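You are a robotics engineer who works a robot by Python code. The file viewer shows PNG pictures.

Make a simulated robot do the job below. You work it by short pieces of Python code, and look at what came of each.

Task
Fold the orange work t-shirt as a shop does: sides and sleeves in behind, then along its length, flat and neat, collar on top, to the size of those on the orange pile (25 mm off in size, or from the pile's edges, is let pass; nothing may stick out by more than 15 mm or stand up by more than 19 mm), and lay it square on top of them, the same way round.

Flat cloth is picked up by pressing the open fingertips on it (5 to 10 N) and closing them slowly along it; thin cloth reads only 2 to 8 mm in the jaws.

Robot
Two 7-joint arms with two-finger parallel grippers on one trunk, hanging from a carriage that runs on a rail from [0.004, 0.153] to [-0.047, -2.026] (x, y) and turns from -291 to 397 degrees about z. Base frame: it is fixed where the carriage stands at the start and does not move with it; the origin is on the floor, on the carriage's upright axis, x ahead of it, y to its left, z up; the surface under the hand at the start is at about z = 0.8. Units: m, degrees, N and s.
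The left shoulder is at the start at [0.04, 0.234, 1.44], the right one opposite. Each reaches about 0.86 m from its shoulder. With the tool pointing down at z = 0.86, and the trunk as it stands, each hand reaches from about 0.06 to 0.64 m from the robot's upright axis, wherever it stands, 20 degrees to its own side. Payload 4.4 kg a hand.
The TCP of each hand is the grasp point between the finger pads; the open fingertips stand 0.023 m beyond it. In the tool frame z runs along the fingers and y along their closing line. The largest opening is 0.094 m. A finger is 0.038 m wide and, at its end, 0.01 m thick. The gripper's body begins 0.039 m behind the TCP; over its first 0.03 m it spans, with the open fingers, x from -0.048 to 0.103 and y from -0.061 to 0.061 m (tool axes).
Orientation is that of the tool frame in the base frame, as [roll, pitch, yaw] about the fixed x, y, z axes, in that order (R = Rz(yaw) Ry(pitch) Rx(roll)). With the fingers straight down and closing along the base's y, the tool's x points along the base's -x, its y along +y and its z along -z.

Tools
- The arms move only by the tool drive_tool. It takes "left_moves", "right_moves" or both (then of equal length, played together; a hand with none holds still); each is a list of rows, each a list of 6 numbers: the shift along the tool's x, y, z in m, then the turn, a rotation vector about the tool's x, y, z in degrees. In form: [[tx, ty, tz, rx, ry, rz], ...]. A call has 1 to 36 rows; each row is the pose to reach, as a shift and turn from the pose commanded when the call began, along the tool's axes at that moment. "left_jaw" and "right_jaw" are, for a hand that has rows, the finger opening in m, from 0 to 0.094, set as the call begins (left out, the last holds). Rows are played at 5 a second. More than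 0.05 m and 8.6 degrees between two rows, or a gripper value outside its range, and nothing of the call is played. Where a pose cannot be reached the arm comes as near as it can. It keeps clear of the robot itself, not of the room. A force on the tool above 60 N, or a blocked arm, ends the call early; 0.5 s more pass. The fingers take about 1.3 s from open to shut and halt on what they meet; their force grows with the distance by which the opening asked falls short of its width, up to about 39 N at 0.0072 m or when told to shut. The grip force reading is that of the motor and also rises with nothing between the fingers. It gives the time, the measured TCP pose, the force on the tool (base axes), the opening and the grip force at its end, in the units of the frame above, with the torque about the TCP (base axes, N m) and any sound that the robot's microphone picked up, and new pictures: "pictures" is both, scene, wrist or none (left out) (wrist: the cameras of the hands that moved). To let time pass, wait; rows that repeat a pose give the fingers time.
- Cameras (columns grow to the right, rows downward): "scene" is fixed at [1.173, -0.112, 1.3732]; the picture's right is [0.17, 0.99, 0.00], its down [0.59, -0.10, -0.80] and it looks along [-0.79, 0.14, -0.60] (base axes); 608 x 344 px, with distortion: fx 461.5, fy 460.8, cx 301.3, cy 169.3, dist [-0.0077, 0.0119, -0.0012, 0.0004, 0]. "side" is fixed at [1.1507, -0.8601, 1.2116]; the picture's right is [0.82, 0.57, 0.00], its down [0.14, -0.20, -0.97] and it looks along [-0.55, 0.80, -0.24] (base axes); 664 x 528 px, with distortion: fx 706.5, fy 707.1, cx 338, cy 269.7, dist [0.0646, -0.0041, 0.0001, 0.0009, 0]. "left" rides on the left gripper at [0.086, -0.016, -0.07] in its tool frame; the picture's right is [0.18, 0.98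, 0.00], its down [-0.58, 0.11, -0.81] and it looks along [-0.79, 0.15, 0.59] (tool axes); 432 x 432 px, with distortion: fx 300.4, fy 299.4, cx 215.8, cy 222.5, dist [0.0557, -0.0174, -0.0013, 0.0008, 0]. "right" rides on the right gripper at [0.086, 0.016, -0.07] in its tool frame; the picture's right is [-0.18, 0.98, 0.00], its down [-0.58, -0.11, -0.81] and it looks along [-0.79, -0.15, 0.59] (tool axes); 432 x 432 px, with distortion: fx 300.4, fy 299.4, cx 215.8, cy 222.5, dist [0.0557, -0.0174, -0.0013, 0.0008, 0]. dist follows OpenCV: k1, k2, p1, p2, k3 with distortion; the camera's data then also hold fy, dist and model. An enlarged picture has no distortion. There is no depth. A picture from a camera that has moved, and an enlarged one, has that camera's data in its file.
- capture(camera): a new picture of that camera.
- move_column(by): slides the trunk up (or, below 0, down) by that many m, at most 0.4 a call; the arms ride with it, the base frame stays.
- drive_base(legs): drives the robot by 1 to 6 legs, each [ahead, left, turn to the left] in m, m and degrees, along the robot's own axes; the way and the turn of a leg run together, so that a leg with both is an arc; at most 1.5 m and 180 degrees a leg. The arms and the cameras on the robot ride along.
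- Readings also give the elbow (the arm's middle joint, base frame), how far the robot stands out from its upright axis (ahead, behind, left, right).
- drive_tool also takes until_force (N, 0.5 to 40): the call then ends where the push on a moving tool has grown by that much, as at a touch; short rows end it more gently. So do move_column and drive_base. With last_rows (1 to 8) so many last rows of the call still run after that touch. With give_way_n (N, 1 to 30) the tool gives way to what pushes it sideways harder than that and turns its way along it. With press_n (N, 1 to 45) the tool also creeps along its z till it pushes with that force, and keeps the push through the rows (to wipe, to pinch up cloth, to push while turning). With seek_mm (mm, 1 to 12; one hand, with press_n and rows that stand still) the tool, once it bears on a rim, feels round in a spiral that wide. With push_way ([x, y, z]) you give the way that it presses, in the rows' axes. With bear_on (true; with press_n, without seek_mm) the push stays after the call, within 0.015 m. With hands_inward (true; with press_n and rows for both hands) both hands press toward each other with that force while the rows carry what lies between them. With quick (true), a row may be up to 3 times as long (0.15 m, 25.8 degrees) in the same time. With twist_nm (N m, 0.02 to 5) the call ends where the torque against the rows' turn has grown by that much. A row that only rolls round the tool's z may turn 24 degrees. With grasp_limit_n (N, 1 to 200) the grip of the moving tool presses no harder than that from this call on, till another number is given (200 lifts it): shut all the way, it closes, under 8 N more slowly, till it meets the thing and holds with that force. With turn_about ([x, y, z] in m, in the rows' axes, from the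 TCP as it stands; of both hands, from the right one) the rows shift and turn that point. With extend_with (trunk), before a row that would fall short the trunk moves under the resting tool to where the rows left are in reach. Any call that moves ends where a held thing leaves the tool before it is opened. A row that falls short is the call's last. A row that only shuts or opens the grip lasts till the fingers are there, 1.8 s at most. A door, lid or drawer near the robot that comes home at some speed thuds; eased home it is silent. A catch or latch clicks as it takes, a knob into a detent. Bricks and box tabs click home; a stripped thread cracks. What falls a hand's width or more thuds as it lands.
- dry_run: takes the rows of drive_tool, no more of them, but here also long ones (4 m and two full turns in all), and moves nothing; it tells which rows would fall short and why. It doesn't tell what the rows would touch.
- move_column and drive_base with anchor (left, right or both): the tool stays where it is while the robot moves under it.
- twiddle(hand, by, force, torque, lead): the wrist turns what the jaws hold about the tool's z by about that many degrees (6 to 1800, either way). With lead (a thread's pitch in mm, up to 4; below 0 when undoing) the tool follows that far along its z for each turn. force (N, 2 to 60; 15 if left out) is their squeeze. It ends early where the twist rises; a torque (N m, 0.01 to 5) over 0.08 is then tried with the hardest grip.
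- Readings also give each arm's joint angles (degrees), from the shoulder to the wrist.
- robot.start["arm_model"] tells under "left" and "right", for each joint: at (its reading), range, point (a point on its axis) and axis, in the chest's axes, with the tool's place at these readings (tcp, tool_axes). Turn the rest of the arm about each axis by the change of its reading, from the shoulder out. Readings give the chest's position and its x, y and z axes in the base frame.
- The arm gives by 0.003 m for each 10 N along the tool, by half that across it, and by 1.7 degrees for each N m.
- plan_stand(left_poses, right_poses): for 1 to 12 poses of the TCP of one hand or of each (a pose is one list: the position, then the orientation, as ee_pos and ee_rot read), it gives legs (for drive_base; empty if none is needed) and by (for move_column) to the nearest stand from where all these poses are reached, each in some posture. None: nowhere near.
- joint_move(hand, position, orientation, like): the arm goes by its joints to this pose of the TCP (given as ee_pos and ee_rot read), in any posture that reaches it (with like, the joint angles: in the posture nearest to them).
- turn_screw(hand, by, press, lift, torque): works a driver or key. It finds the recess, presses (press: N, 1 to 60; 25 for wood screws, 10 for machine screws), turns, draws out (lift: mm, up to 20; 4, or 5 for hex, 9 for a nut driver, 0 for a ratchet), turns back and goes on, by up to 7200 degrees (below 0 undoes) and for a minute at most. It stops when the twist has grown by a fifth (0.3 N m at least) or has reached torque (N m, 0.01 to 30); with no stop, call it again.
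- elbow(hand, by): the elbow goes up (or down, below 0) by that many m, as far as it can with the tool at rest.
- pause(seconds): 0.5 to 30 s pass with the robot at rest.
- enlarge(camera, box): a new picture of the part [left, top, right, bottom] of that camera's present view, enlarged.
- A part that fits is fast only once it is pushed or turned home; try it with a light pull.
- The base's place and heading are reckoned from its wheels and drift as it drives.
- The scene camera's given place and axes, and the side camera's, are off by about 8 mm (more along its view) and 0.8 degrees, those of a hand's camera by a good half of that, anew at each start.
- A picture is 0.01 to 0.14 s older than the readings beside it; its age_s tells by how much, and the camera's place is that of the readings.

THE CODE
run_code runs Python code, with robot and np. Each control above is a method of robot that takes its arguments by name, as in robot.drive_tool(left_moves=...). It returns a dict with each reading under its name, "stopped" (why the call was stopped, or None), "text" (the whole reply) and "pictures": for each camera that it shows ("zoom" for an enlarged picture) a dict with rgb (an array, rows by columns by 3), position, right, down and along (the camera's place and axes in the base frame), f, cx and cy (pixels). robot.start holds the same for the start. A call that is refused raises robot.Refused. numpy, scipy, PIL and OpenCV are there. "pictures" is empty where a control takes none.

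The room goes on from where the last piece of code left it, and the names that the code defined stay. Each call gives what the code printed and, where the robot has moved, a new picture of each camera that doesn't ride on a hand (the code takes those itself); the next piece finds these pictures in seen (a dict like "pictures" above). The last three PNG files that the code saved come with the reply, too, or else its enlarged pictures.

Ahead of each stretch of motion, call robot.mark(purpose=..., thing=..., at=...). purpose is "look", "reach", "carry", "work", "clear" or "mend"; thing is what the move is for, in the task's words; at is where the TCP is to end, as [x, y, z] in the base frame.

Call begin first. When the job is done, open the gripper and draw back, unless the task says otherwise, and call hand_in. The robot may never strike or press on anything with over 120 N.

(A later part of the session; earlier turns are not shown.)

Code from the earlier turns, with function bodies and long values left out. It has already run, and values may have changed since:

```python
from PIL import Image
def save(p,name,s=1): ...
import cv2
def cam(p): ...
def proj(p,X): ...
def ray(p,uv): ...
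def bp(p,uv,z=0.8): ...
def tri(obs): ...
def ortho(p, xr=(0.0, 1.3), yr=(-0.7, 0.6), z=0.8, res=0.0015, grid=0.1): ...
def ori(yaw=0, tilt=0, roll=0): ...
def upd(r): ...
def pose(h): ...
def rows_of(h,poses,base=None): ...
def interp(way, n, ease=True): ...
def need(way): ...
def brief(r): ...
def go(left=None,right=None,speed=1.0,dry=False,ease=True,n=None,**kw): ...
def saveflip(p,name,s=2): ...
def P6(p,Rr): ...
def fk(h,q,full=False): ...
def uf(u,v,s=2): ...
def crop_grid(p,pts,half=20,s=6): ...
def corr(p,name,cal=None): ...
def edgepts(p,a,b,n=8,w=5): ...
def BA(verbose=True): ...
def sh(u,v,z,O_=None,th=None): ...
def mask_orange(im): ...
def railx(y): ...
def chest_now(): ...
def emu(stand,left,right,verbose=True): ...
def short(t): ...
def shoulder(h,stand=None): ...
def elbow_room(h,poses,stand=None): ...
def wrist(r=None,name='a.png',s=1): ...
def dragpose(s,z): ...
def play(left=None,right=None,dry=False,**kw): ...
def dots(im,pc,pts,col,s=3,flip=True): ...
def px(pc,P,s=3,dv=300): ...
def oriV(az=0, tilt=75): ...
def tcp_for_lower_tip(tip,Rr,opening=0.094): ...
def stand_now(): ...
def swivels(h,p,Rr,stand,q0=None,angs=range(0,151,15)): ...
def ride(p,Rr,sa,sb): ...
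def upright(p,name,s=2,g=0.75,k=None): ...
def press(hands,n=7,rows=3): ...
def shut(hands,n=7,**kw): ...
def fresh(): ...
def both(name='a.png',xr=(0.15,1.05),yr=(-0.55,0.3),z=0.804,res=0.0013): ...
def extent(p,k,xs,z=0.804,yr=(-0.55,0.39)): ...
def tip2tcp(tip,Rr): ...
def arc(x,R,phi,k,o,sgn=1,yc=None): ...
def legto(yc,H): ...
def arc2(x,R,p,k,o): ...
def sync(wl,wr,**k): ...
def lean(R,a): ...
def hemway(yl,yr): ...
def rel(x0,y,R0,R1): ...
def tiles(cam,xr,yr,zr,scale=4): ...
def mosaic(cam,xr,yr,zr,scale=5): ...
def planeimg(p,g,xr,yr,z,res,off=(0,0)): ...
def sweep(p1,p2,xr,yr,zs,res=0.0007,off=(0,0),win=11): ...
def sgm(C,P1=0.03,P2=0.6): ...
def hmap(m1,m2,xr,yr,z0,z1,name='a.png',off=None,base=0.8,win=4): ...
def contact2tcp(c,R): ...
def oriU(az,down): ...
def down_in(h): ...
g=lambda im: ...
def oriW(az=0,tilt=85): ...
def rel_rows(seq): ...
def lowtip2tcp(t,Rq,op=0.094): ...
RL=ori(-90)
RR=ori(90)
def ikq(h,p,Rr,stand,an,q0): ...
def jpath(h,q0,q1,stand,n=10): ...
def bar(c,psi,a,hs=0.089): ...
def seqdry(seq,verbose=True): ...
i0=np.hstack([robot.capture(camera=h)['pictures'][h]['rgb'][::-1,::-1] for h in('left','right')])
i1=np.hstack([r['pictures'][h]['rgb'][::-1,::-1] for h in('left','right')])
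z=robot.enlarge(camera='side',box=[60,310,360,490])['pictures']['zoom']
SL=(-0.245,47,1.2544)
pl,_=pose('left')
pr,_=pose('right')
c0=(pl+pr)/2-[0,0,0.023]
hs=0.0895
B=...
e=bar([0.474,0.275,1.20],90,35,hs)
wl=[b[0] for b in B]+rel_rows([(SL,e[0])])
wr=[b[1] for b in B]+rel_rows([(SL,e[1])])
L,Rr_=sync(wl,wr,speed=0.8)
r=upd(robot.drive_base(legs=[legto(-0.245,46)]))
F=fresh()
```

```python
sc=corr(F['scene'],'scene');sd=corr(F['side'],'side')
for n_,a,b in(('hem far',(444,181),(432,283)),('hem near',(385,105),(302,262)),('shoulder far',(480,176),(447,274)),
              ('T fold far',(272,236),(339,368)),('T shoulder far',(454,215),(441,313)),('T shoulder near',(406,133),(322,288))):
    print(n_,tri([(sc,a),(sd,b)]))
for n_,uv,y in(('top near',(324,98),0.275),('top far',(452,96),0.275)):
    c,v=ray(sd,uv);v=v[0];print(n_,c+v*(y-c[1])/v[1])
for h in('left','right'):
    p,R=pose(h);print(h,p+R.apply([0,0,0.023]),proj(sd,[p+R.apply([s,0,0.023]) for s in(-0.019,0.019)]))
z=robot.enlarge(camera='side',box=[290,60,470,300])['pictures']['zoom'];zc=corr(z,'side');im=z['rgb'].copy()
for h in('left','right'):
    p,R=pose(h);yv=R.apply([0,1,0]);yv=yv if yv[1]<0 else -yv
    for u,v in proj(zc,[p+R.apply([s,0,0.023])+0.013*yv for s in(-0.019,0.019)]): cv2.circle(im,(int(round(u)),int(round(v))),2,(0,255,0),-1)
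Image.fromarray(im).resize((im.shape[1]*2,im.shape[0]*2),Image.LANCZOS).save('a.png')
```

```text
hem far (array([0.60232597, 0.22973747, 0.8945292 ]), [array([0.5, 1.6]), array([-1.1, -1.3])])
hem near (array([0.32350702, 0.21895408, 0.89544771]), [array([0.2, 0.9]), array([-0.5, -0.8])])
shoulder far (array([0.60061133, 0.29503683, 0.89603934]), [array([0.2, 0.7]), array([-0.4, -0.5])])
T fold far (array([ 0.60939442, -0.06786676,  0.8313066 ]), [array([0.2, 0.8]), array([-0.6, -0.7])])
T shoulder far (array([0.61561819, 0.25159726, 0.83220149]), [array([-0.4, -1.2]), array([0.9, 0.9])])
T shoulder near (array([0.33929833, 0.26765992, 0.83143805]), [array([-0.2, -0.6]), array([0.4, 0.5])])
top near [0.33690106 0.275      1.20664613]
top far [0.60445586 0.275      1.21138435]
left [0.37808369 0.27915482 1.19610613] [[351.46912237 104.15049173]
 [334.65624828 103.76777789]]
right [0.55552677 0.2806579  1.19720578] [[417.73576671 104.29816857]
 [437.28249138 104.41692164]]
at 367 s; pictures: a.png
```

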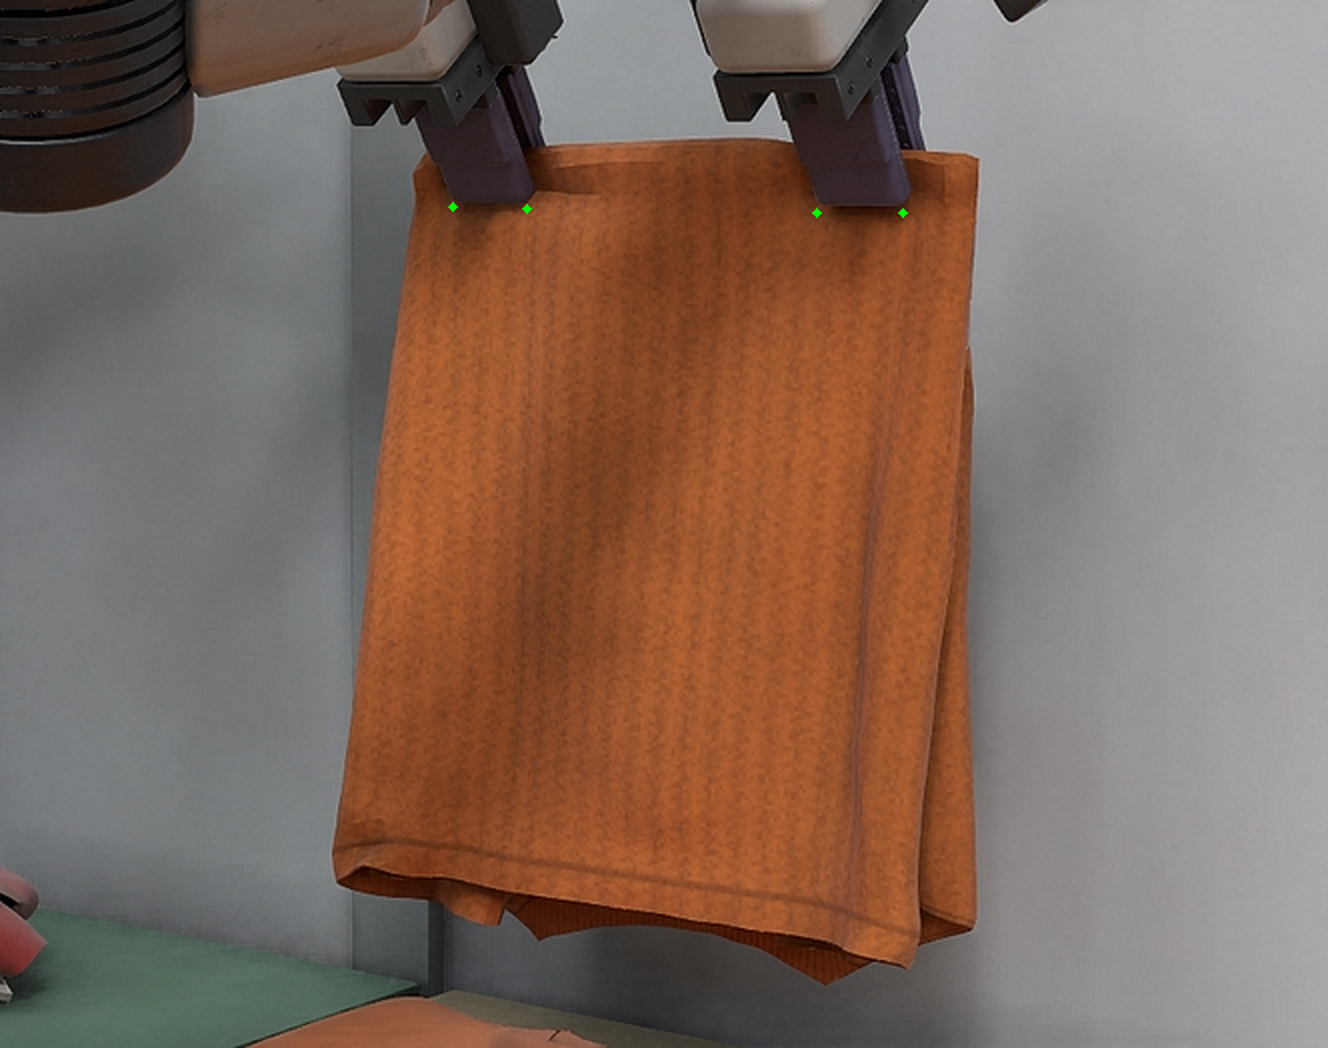

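```python
way=[(0.335,1.165,48),(0.34,1.122,52),(0.29,1.112,51),(0.25,1.095,49),(0.20,1.06,47),(0.12,0.99,44),(0.05,0.93,41),(0.0,0.892,40)]
B=[bar([np.interp(y,[-0.05,0.3],[0.472,0.479]),y,z],88.8,a,0.089) for y,z,a in way]
L,Rr_=sync([b[0] for b in B],[b[1] for b in B],speed=0.62);print(len(L),elbow_room('left',L),elbow_room('right',Rr_))
if play(L,Rr_,dry=True):
    r=play(L,Rr_)
    F=both('a.png',xr=(0.25,0.7),yr=(-0.15,0.38),z=0.85,res=0.0008)
    z=robot.enlarge(camera='side',box=[180,220,480,400])['pictures']['zoom'];Image.fromarray(z['rgb']).resize((1328,int(1328*z['rgb'].shape[0]/z['rgb'].shape[1])),Image.LANCZOS).save('b.png')
    z=robot.enlarge(camera='scene',box=[240,100,490,260])['pictures']['zoom'];Image.fromarray(z['rgb']).resize((1216,int(1216*z['rgb'].shape[0]/z['rgb'].shape[1])),Image.LANCZOS).save('c.png')
```

```text
23 reach max 0.597, elbow y max 0.250, z min 0.950 reach max 0.678, elbow y max -0.000, z min 0.906
every row is in reach
stopped: None t 372.2
left [0.3838, -0.0121, 0.9091] [139.8, 0.0, 178.7] F [2.3, 0.8, 0.9] open 0.0056 grip 24.3 q [74.6, -15.7, -111.7, 79.3, 53.2, -102.6, 52.5] elb [0.17, 0.105, 1.147]
right [0.5618, -0.0168, 0.9094] [-139.7, 0.1, -1.3] F [-0.5, 1.2, 4.0] open 0.0072 grip 39.1 q [43.2, 55.4, -62.5, 101.3, 62.9, -42.2, -89.5] elb [0.527, -0.442, 1.09]
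base [-0.0043, -0.243, 47.8] chest [-0.0054, -0.244, 1.2519]
at 373 s; pictures: scene, side, a.png, b.png, c.png
```

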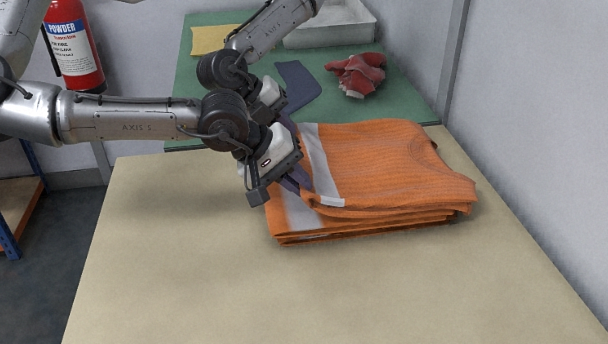

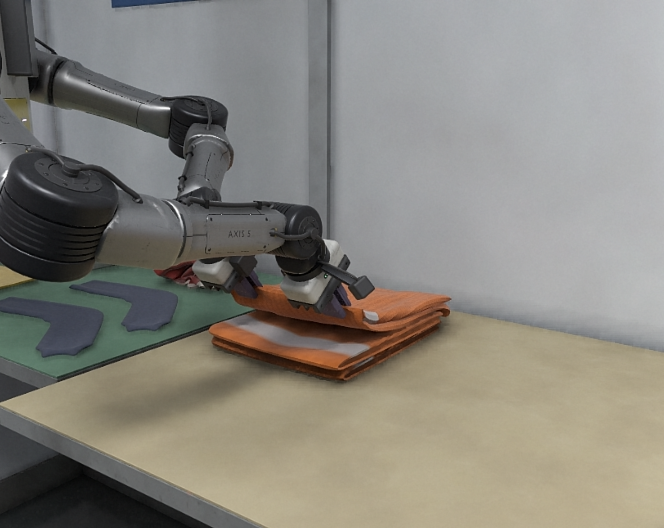

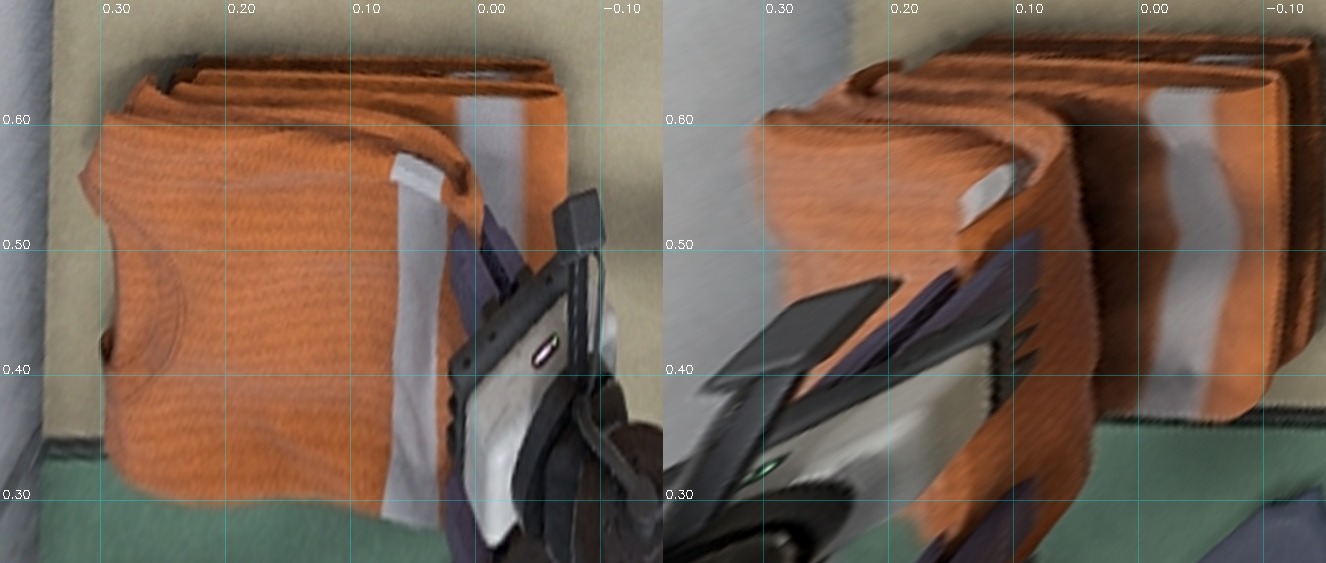

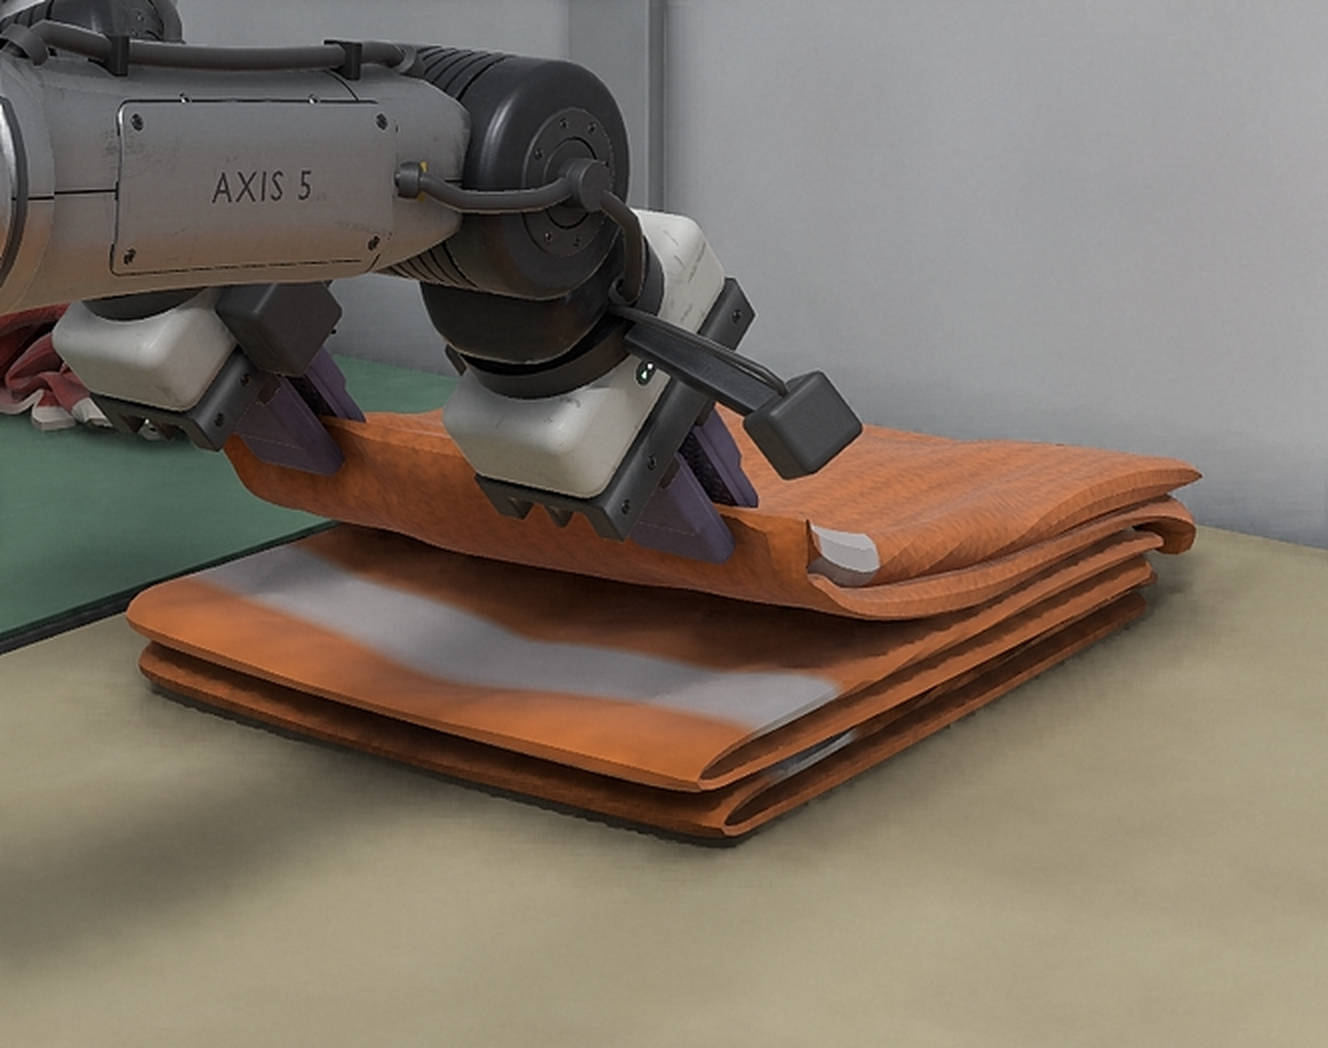

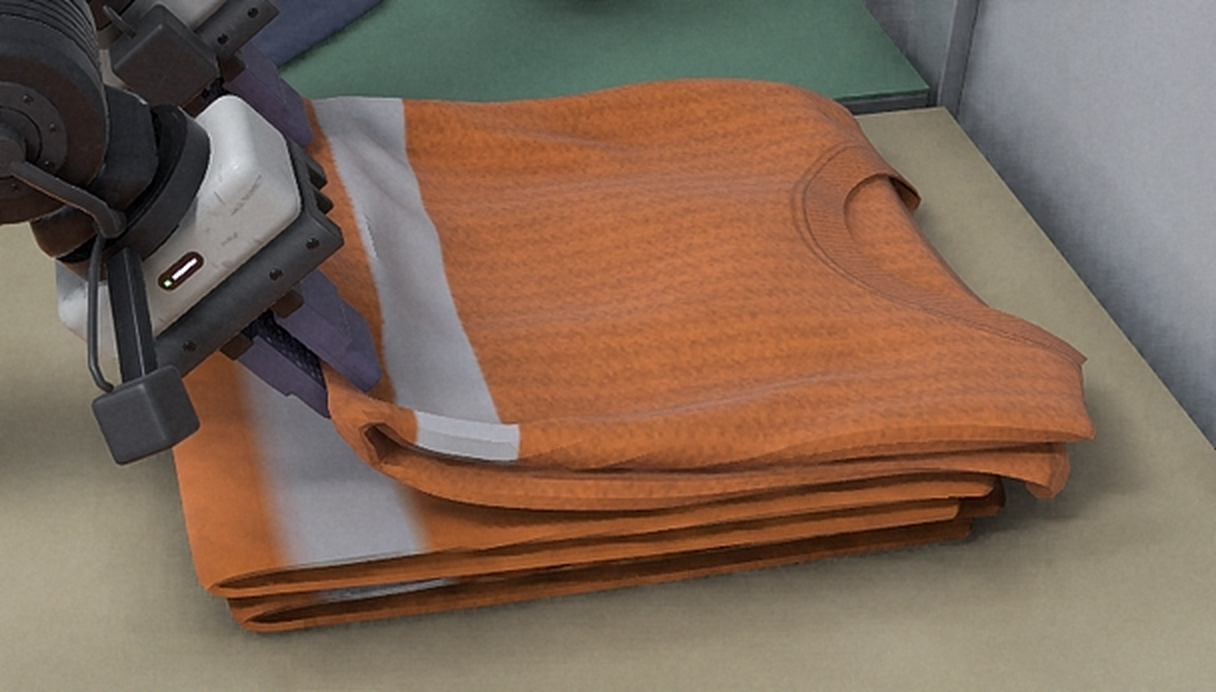

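```python
B=[bar([0.4725,y,z],88.8,a,0.089) for y,z,a in((-0.028,0.870,41),(-0.046,0.855,42))]
L,Rr_=sync([b[0] for b in B],[b[1] for b in B],n=5)
if play(L,Rr_,dry=True):
    r=play(L,Rr_,pictures='wrist')
    z=robot.enlarge(camera='side',box=[180,220,480,400])['pictures']['zoom'];Image.fromarray(z['rgb']).resize((1328,int(1328*z['rgb'].shape[0]/z['rgb'].shape[1])),Image.LANCZOS).save('b.png')
    z=robot.enlarge(camera='scene',box=[240,100,490,260])['pictures']['zoom'];Image.fromarray(z['rgb']).resize((1216,int(1216*z['rgb'].shape[0]/z['rgb'].shape[1])),Image.LANCZOS).save('c.png')
    ims=wrist(r,'a.png',1.5)
```

```text
every row is in reach
stopped: None t 374.2
left [0.384, -0.059, 0.8733] [138.0, 0.1, 178.9] F [3.2, 1.4, 3.1] open 0.006 grip 24.3 q [69.1, -22.7, -115.8, 72.0, 51.5, -102.7, 55.1] elb [0.181, 0.056, 1.121]
right [0.5613, -0.0619, 0.8732] [-138.5, 0.1, -0.8] F [-1.0, 1.9, 5.4] open 0.0072 grip 38.7 q [37.1, 60.1, -63.5, 101.9, 63.9, -33.5, -93.4] elb [0.518, -0.479, 1.094]
base [-0.0043, -0.243, 47.8] chest [-0.0053, -0.2435, 1.2535]
at 374 s; pictures: scene, side, b.png, c.png, a.png
```

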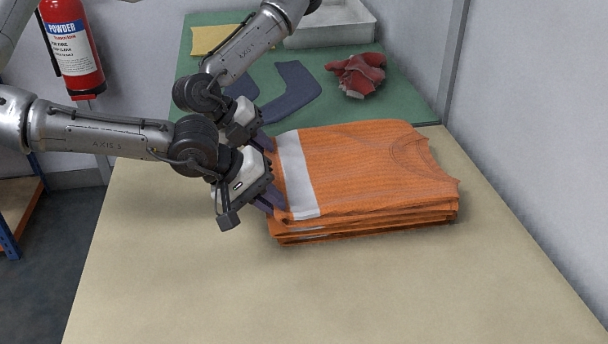

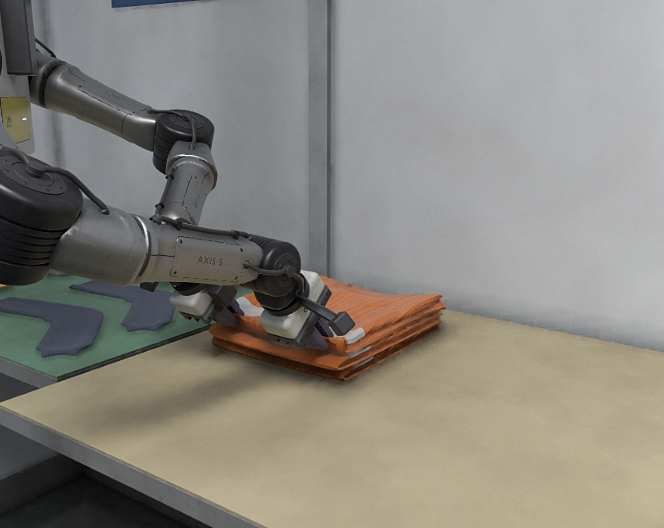

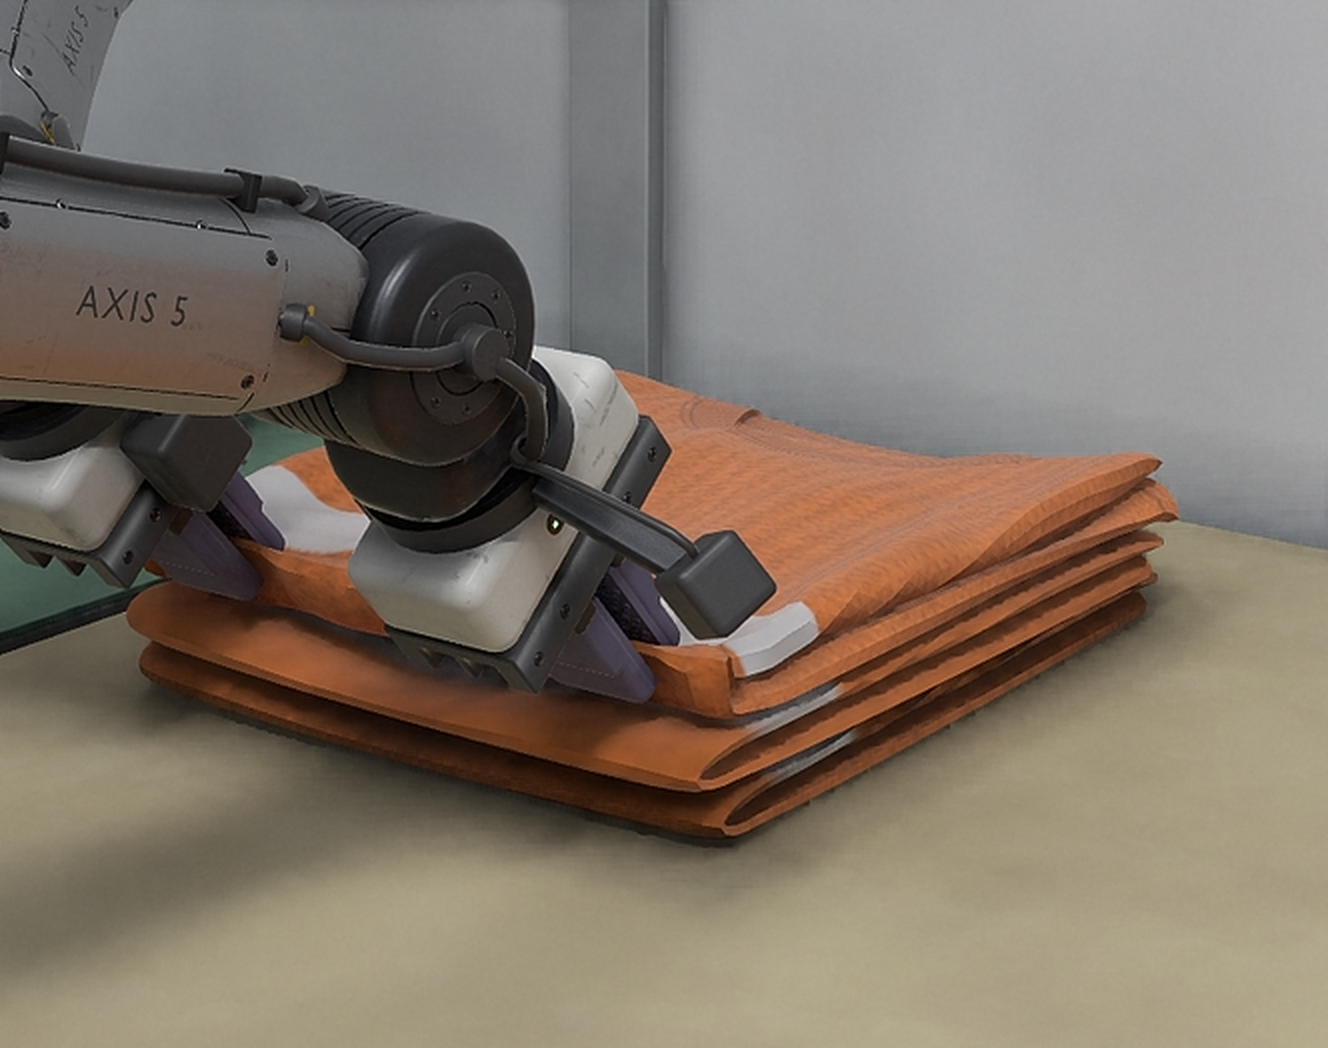

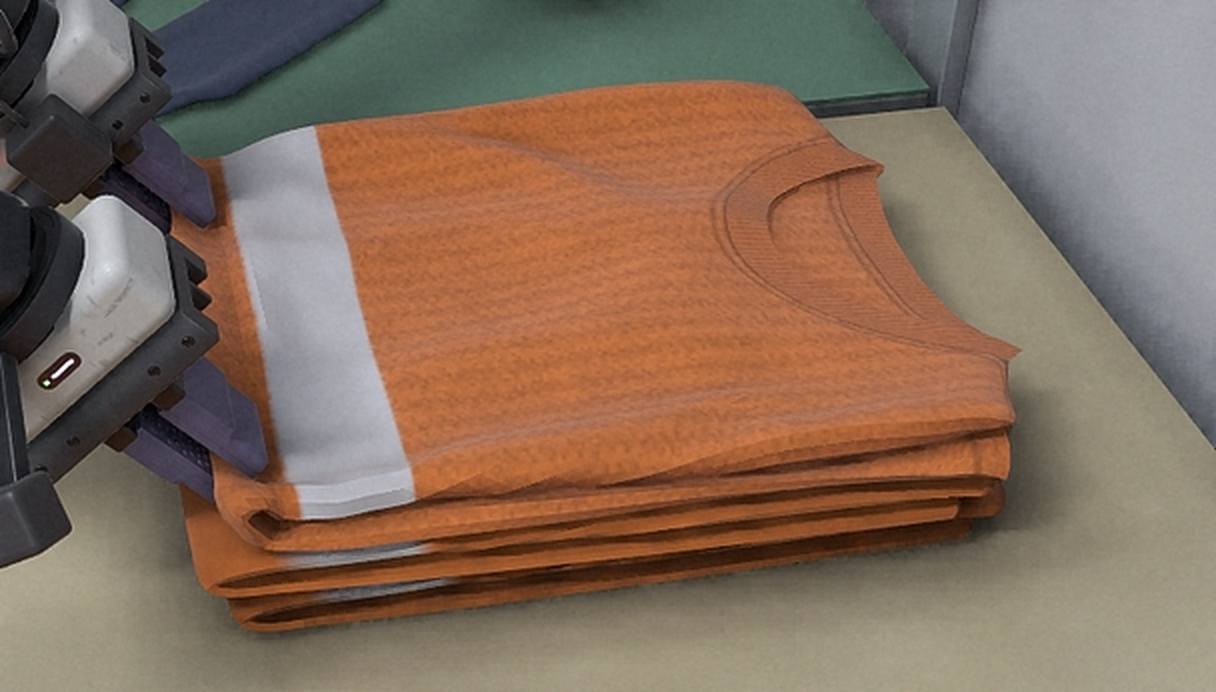

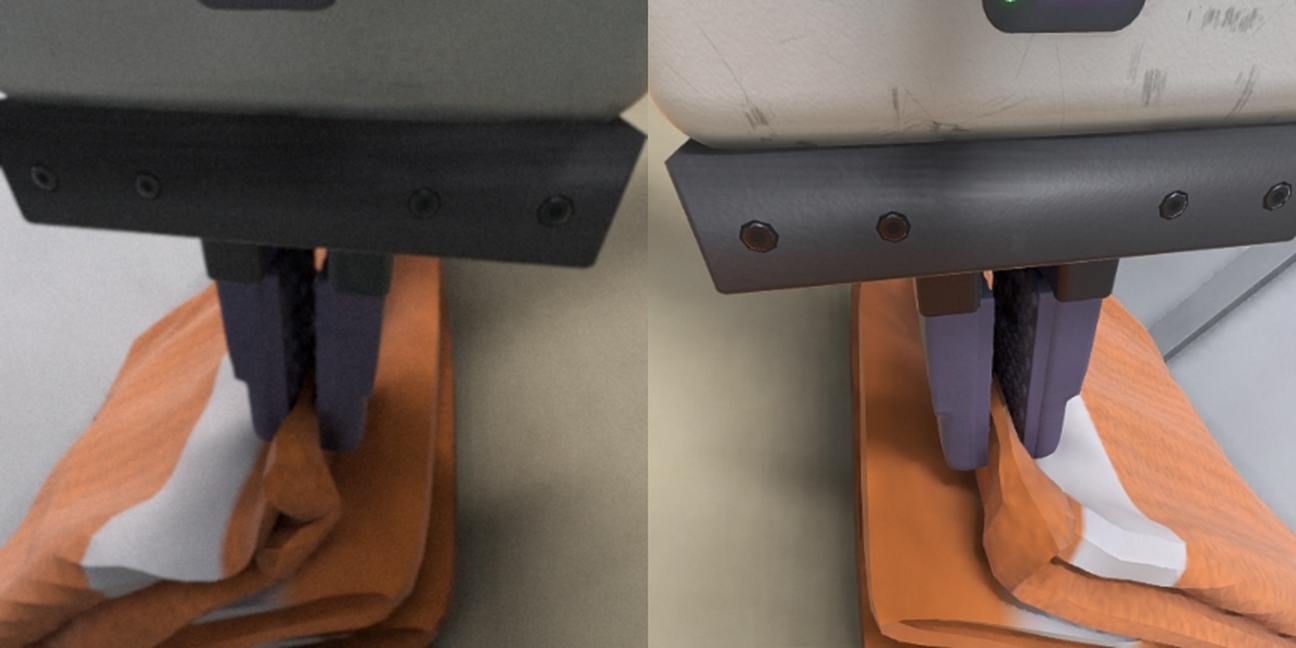

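```python
robot.mark(purpose='clear',thing='folded orange t-shirt',at=[0.384,-0.06,0.98])
B=[bar([0.4725,y,z],88.8,a,0.089) for y,z,a in((-0.046,0.856,42),(-0.046,0.857,42),(-0.056,0.857,42),(-0.070,0.857,42),(-0.082,0.860,41),(-0.088,0.875,38),(-0.088,0.905,33),(-0.085,0.94,27),(-0.082,0.965,22))]
L=[b[0] for b in B];Rr_=[b[1] for b in B]
if play(L,Rr_,dry=True):
    r=play(L,Rr_,left_jaw=0.02,right_jaw=0.02,pictures='wrist')
    z=robot.enlarge(camera='side',box=[180,220,480,400])['pictures']['zoom'];Image.fromarray(z['rgb']).resize((1328,int(1328*z['rgb'].shape[0]/z['rgb'].shape[1])),Image.LANCZOS).save('b.png')
    z=robot.enlarge(camera='scene',box=[240,100,490,260])['pictures']['zoom'];Image.fromarray(z['rgb']).resize((1216,int(1216*z['rgb'].shape[0]/z['rgb'].shape[1])),Image.LANCZOS).save('c.png')
    ims=wrist(r,'a.png',1.5)
```

```text
every row is in reach
stopped: None t 377.1
left [0.3829, -0.0891, 0.9856] [158.0, -0.2, 178.7] F [1.2, -0.5, 0.9] open 0.0198 grip 0.1 q [73.9, -16.2, -95.3, 86.3, 61.7, -106.1, 52.7] elb [0.174, 0.102, 1.154]
right [0.5612, -0.0928, 0.9862] [-157.9, -0.4, -1.5] F [-0.9, 0.1, 3.9] open 0.0204 grip 0.1 q [50.9, 64.9, -61.3, 113.1, 71.0, -67.2, -86.3] elb [0.539, -0.48, 1.15]
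base [-0.0043, -0.243, 47.8] chest [-0.0054, -0.244, 1.254]
at 377 s; pictures: scene, side, b.png, c.png, a.png
```

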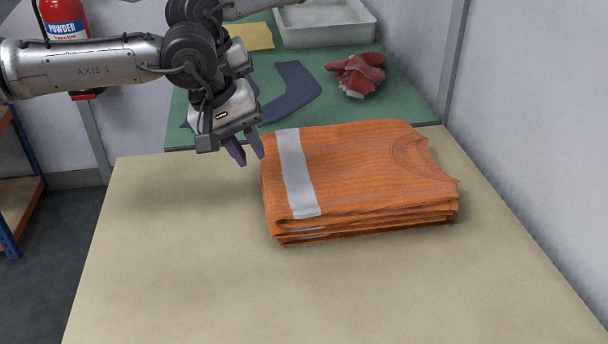

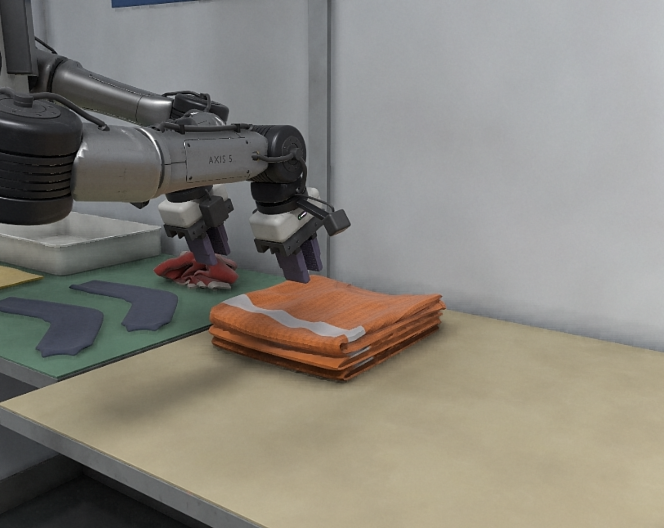

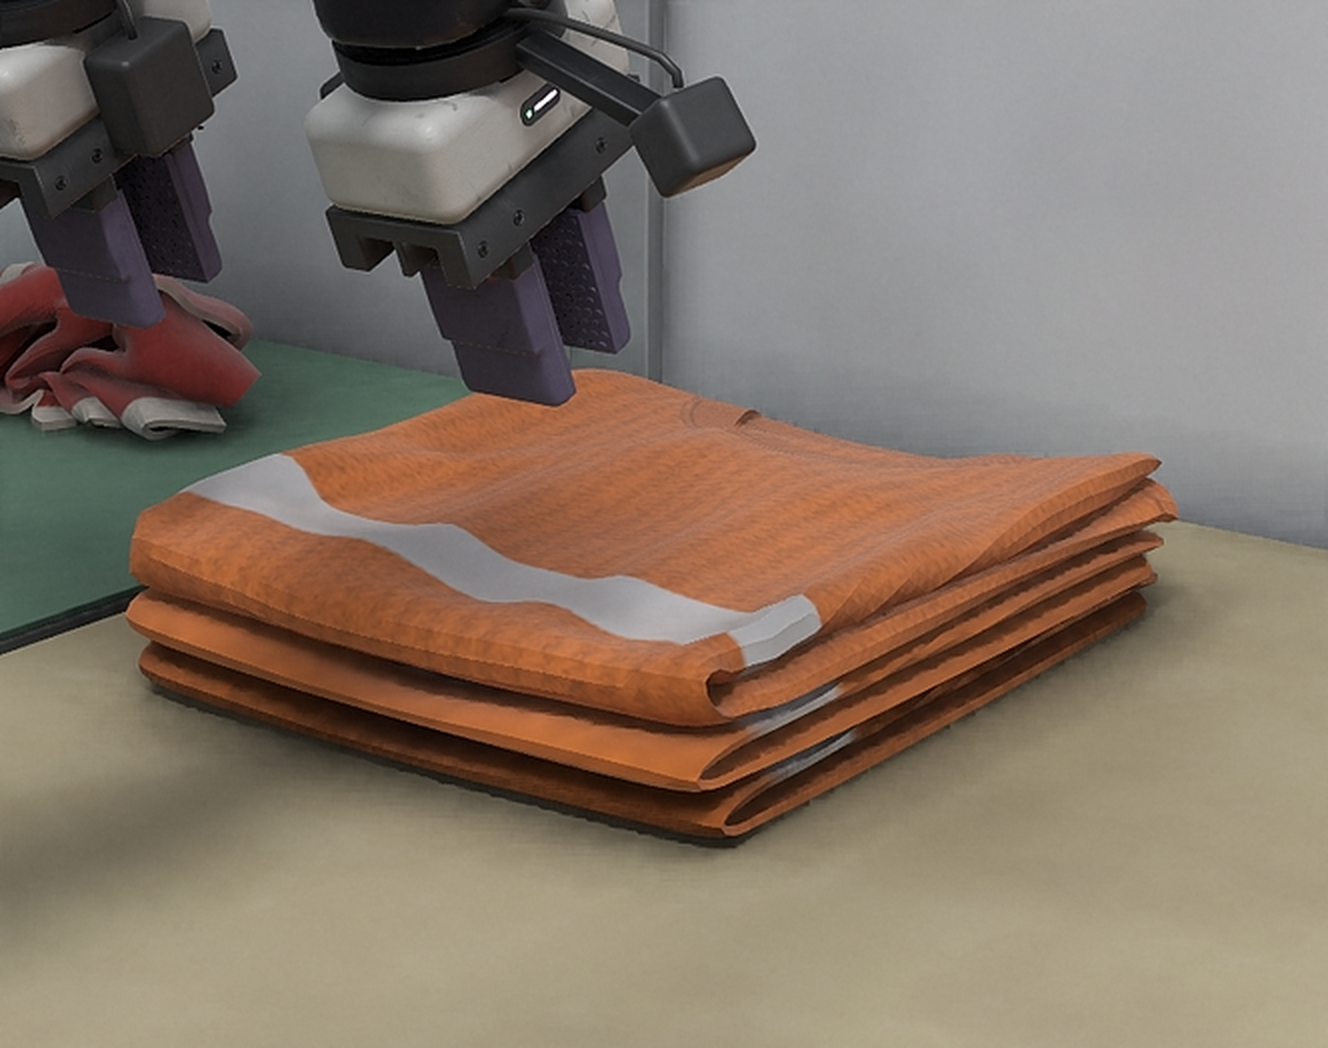

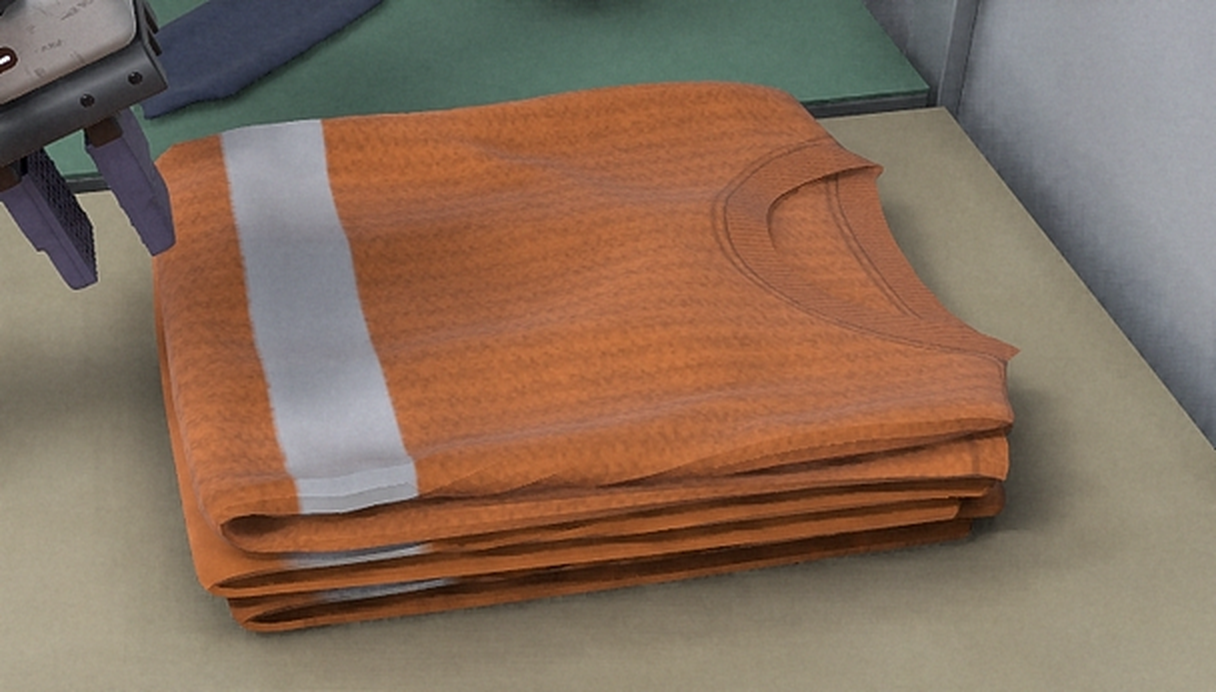

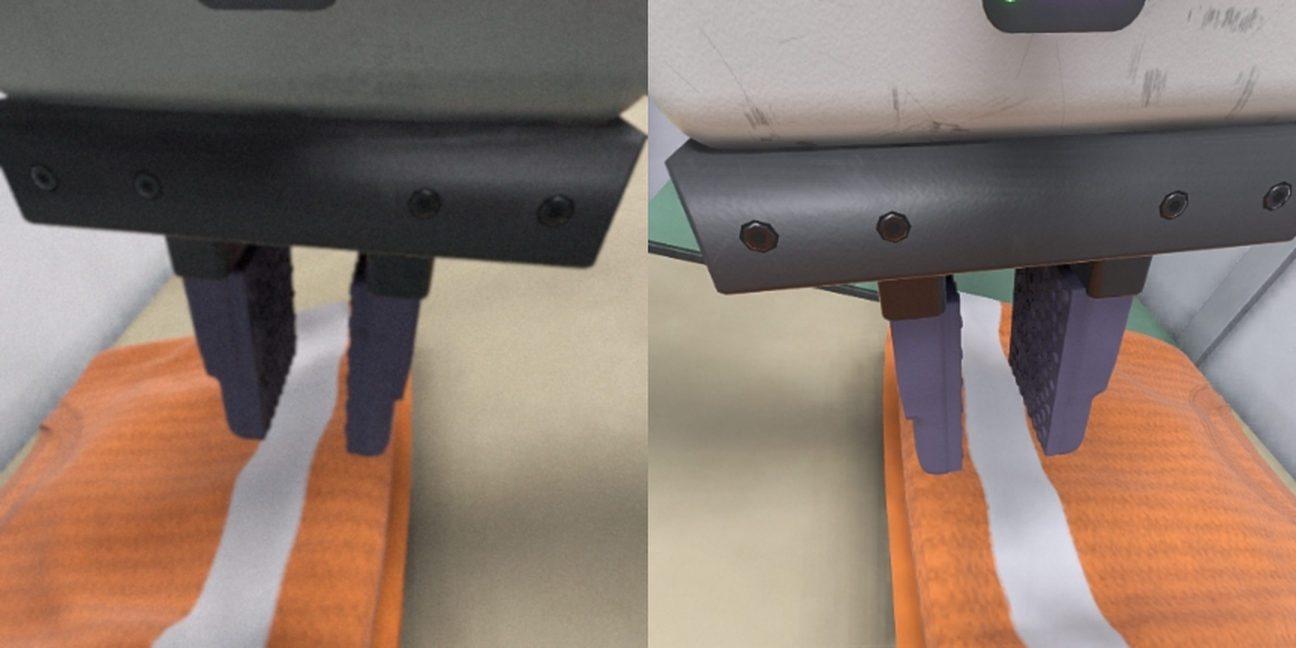

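```python
XR,YR=(0.31,0.64),(-0.10,0.30)
m1=mosaic('scene',XR,YR,(0.8,0.89),5);m2=mosaic('side',XR,YR,(0.8,0.89),5)
zs_=np.arange(0.84,0.895,0.0008)
c=np.array([0.47,0.1,0.86]);d=(c-m1['position'])[:2]/(m1['position'][2]-0.86)-(c-m2['position'])[:2]/(m2['position'][2]-0.86);nrm=np.array([-d[1],d[0]])/np.linalg.norm(d)
best=[(sweep(m1,m2,(0.38,0.58),(0.03,0.2),zs_,off=tuple(o*nrm)).max(0).mean(),o) for o in np.arange(-0.004,0.0041,0.0005)]
print(np.round(best,4).T);o=max(best)[1]
HM=hmap(m1,m2,XR,YR,0.84,0.895,off=tuple(o*nrm),base=0.837,win=6)
Image.fromarray(m1['rgb']).save('b.png');Image.fromarray(m2['rgb']).save('c.png')
```

```text
[[ 0.3154  0.3223  0.3281  0.3335  0.3412  0.3472  0.3531  0.3626  0.3983
   0.449   0.4845  0.4862  0.4543  0.4063  0.3692  0.3542  0.3454]
 [-0.004  -0.0035 -0.003  -0.0025 -0.002  -0.0015 -0.001  -0.0005  0.
   0.0005  0.001   0.0015  0.002   0.0025  0.003   0.0035  0.004 ]]
at 377 s; pictures: a.png, b.png, c.png
```

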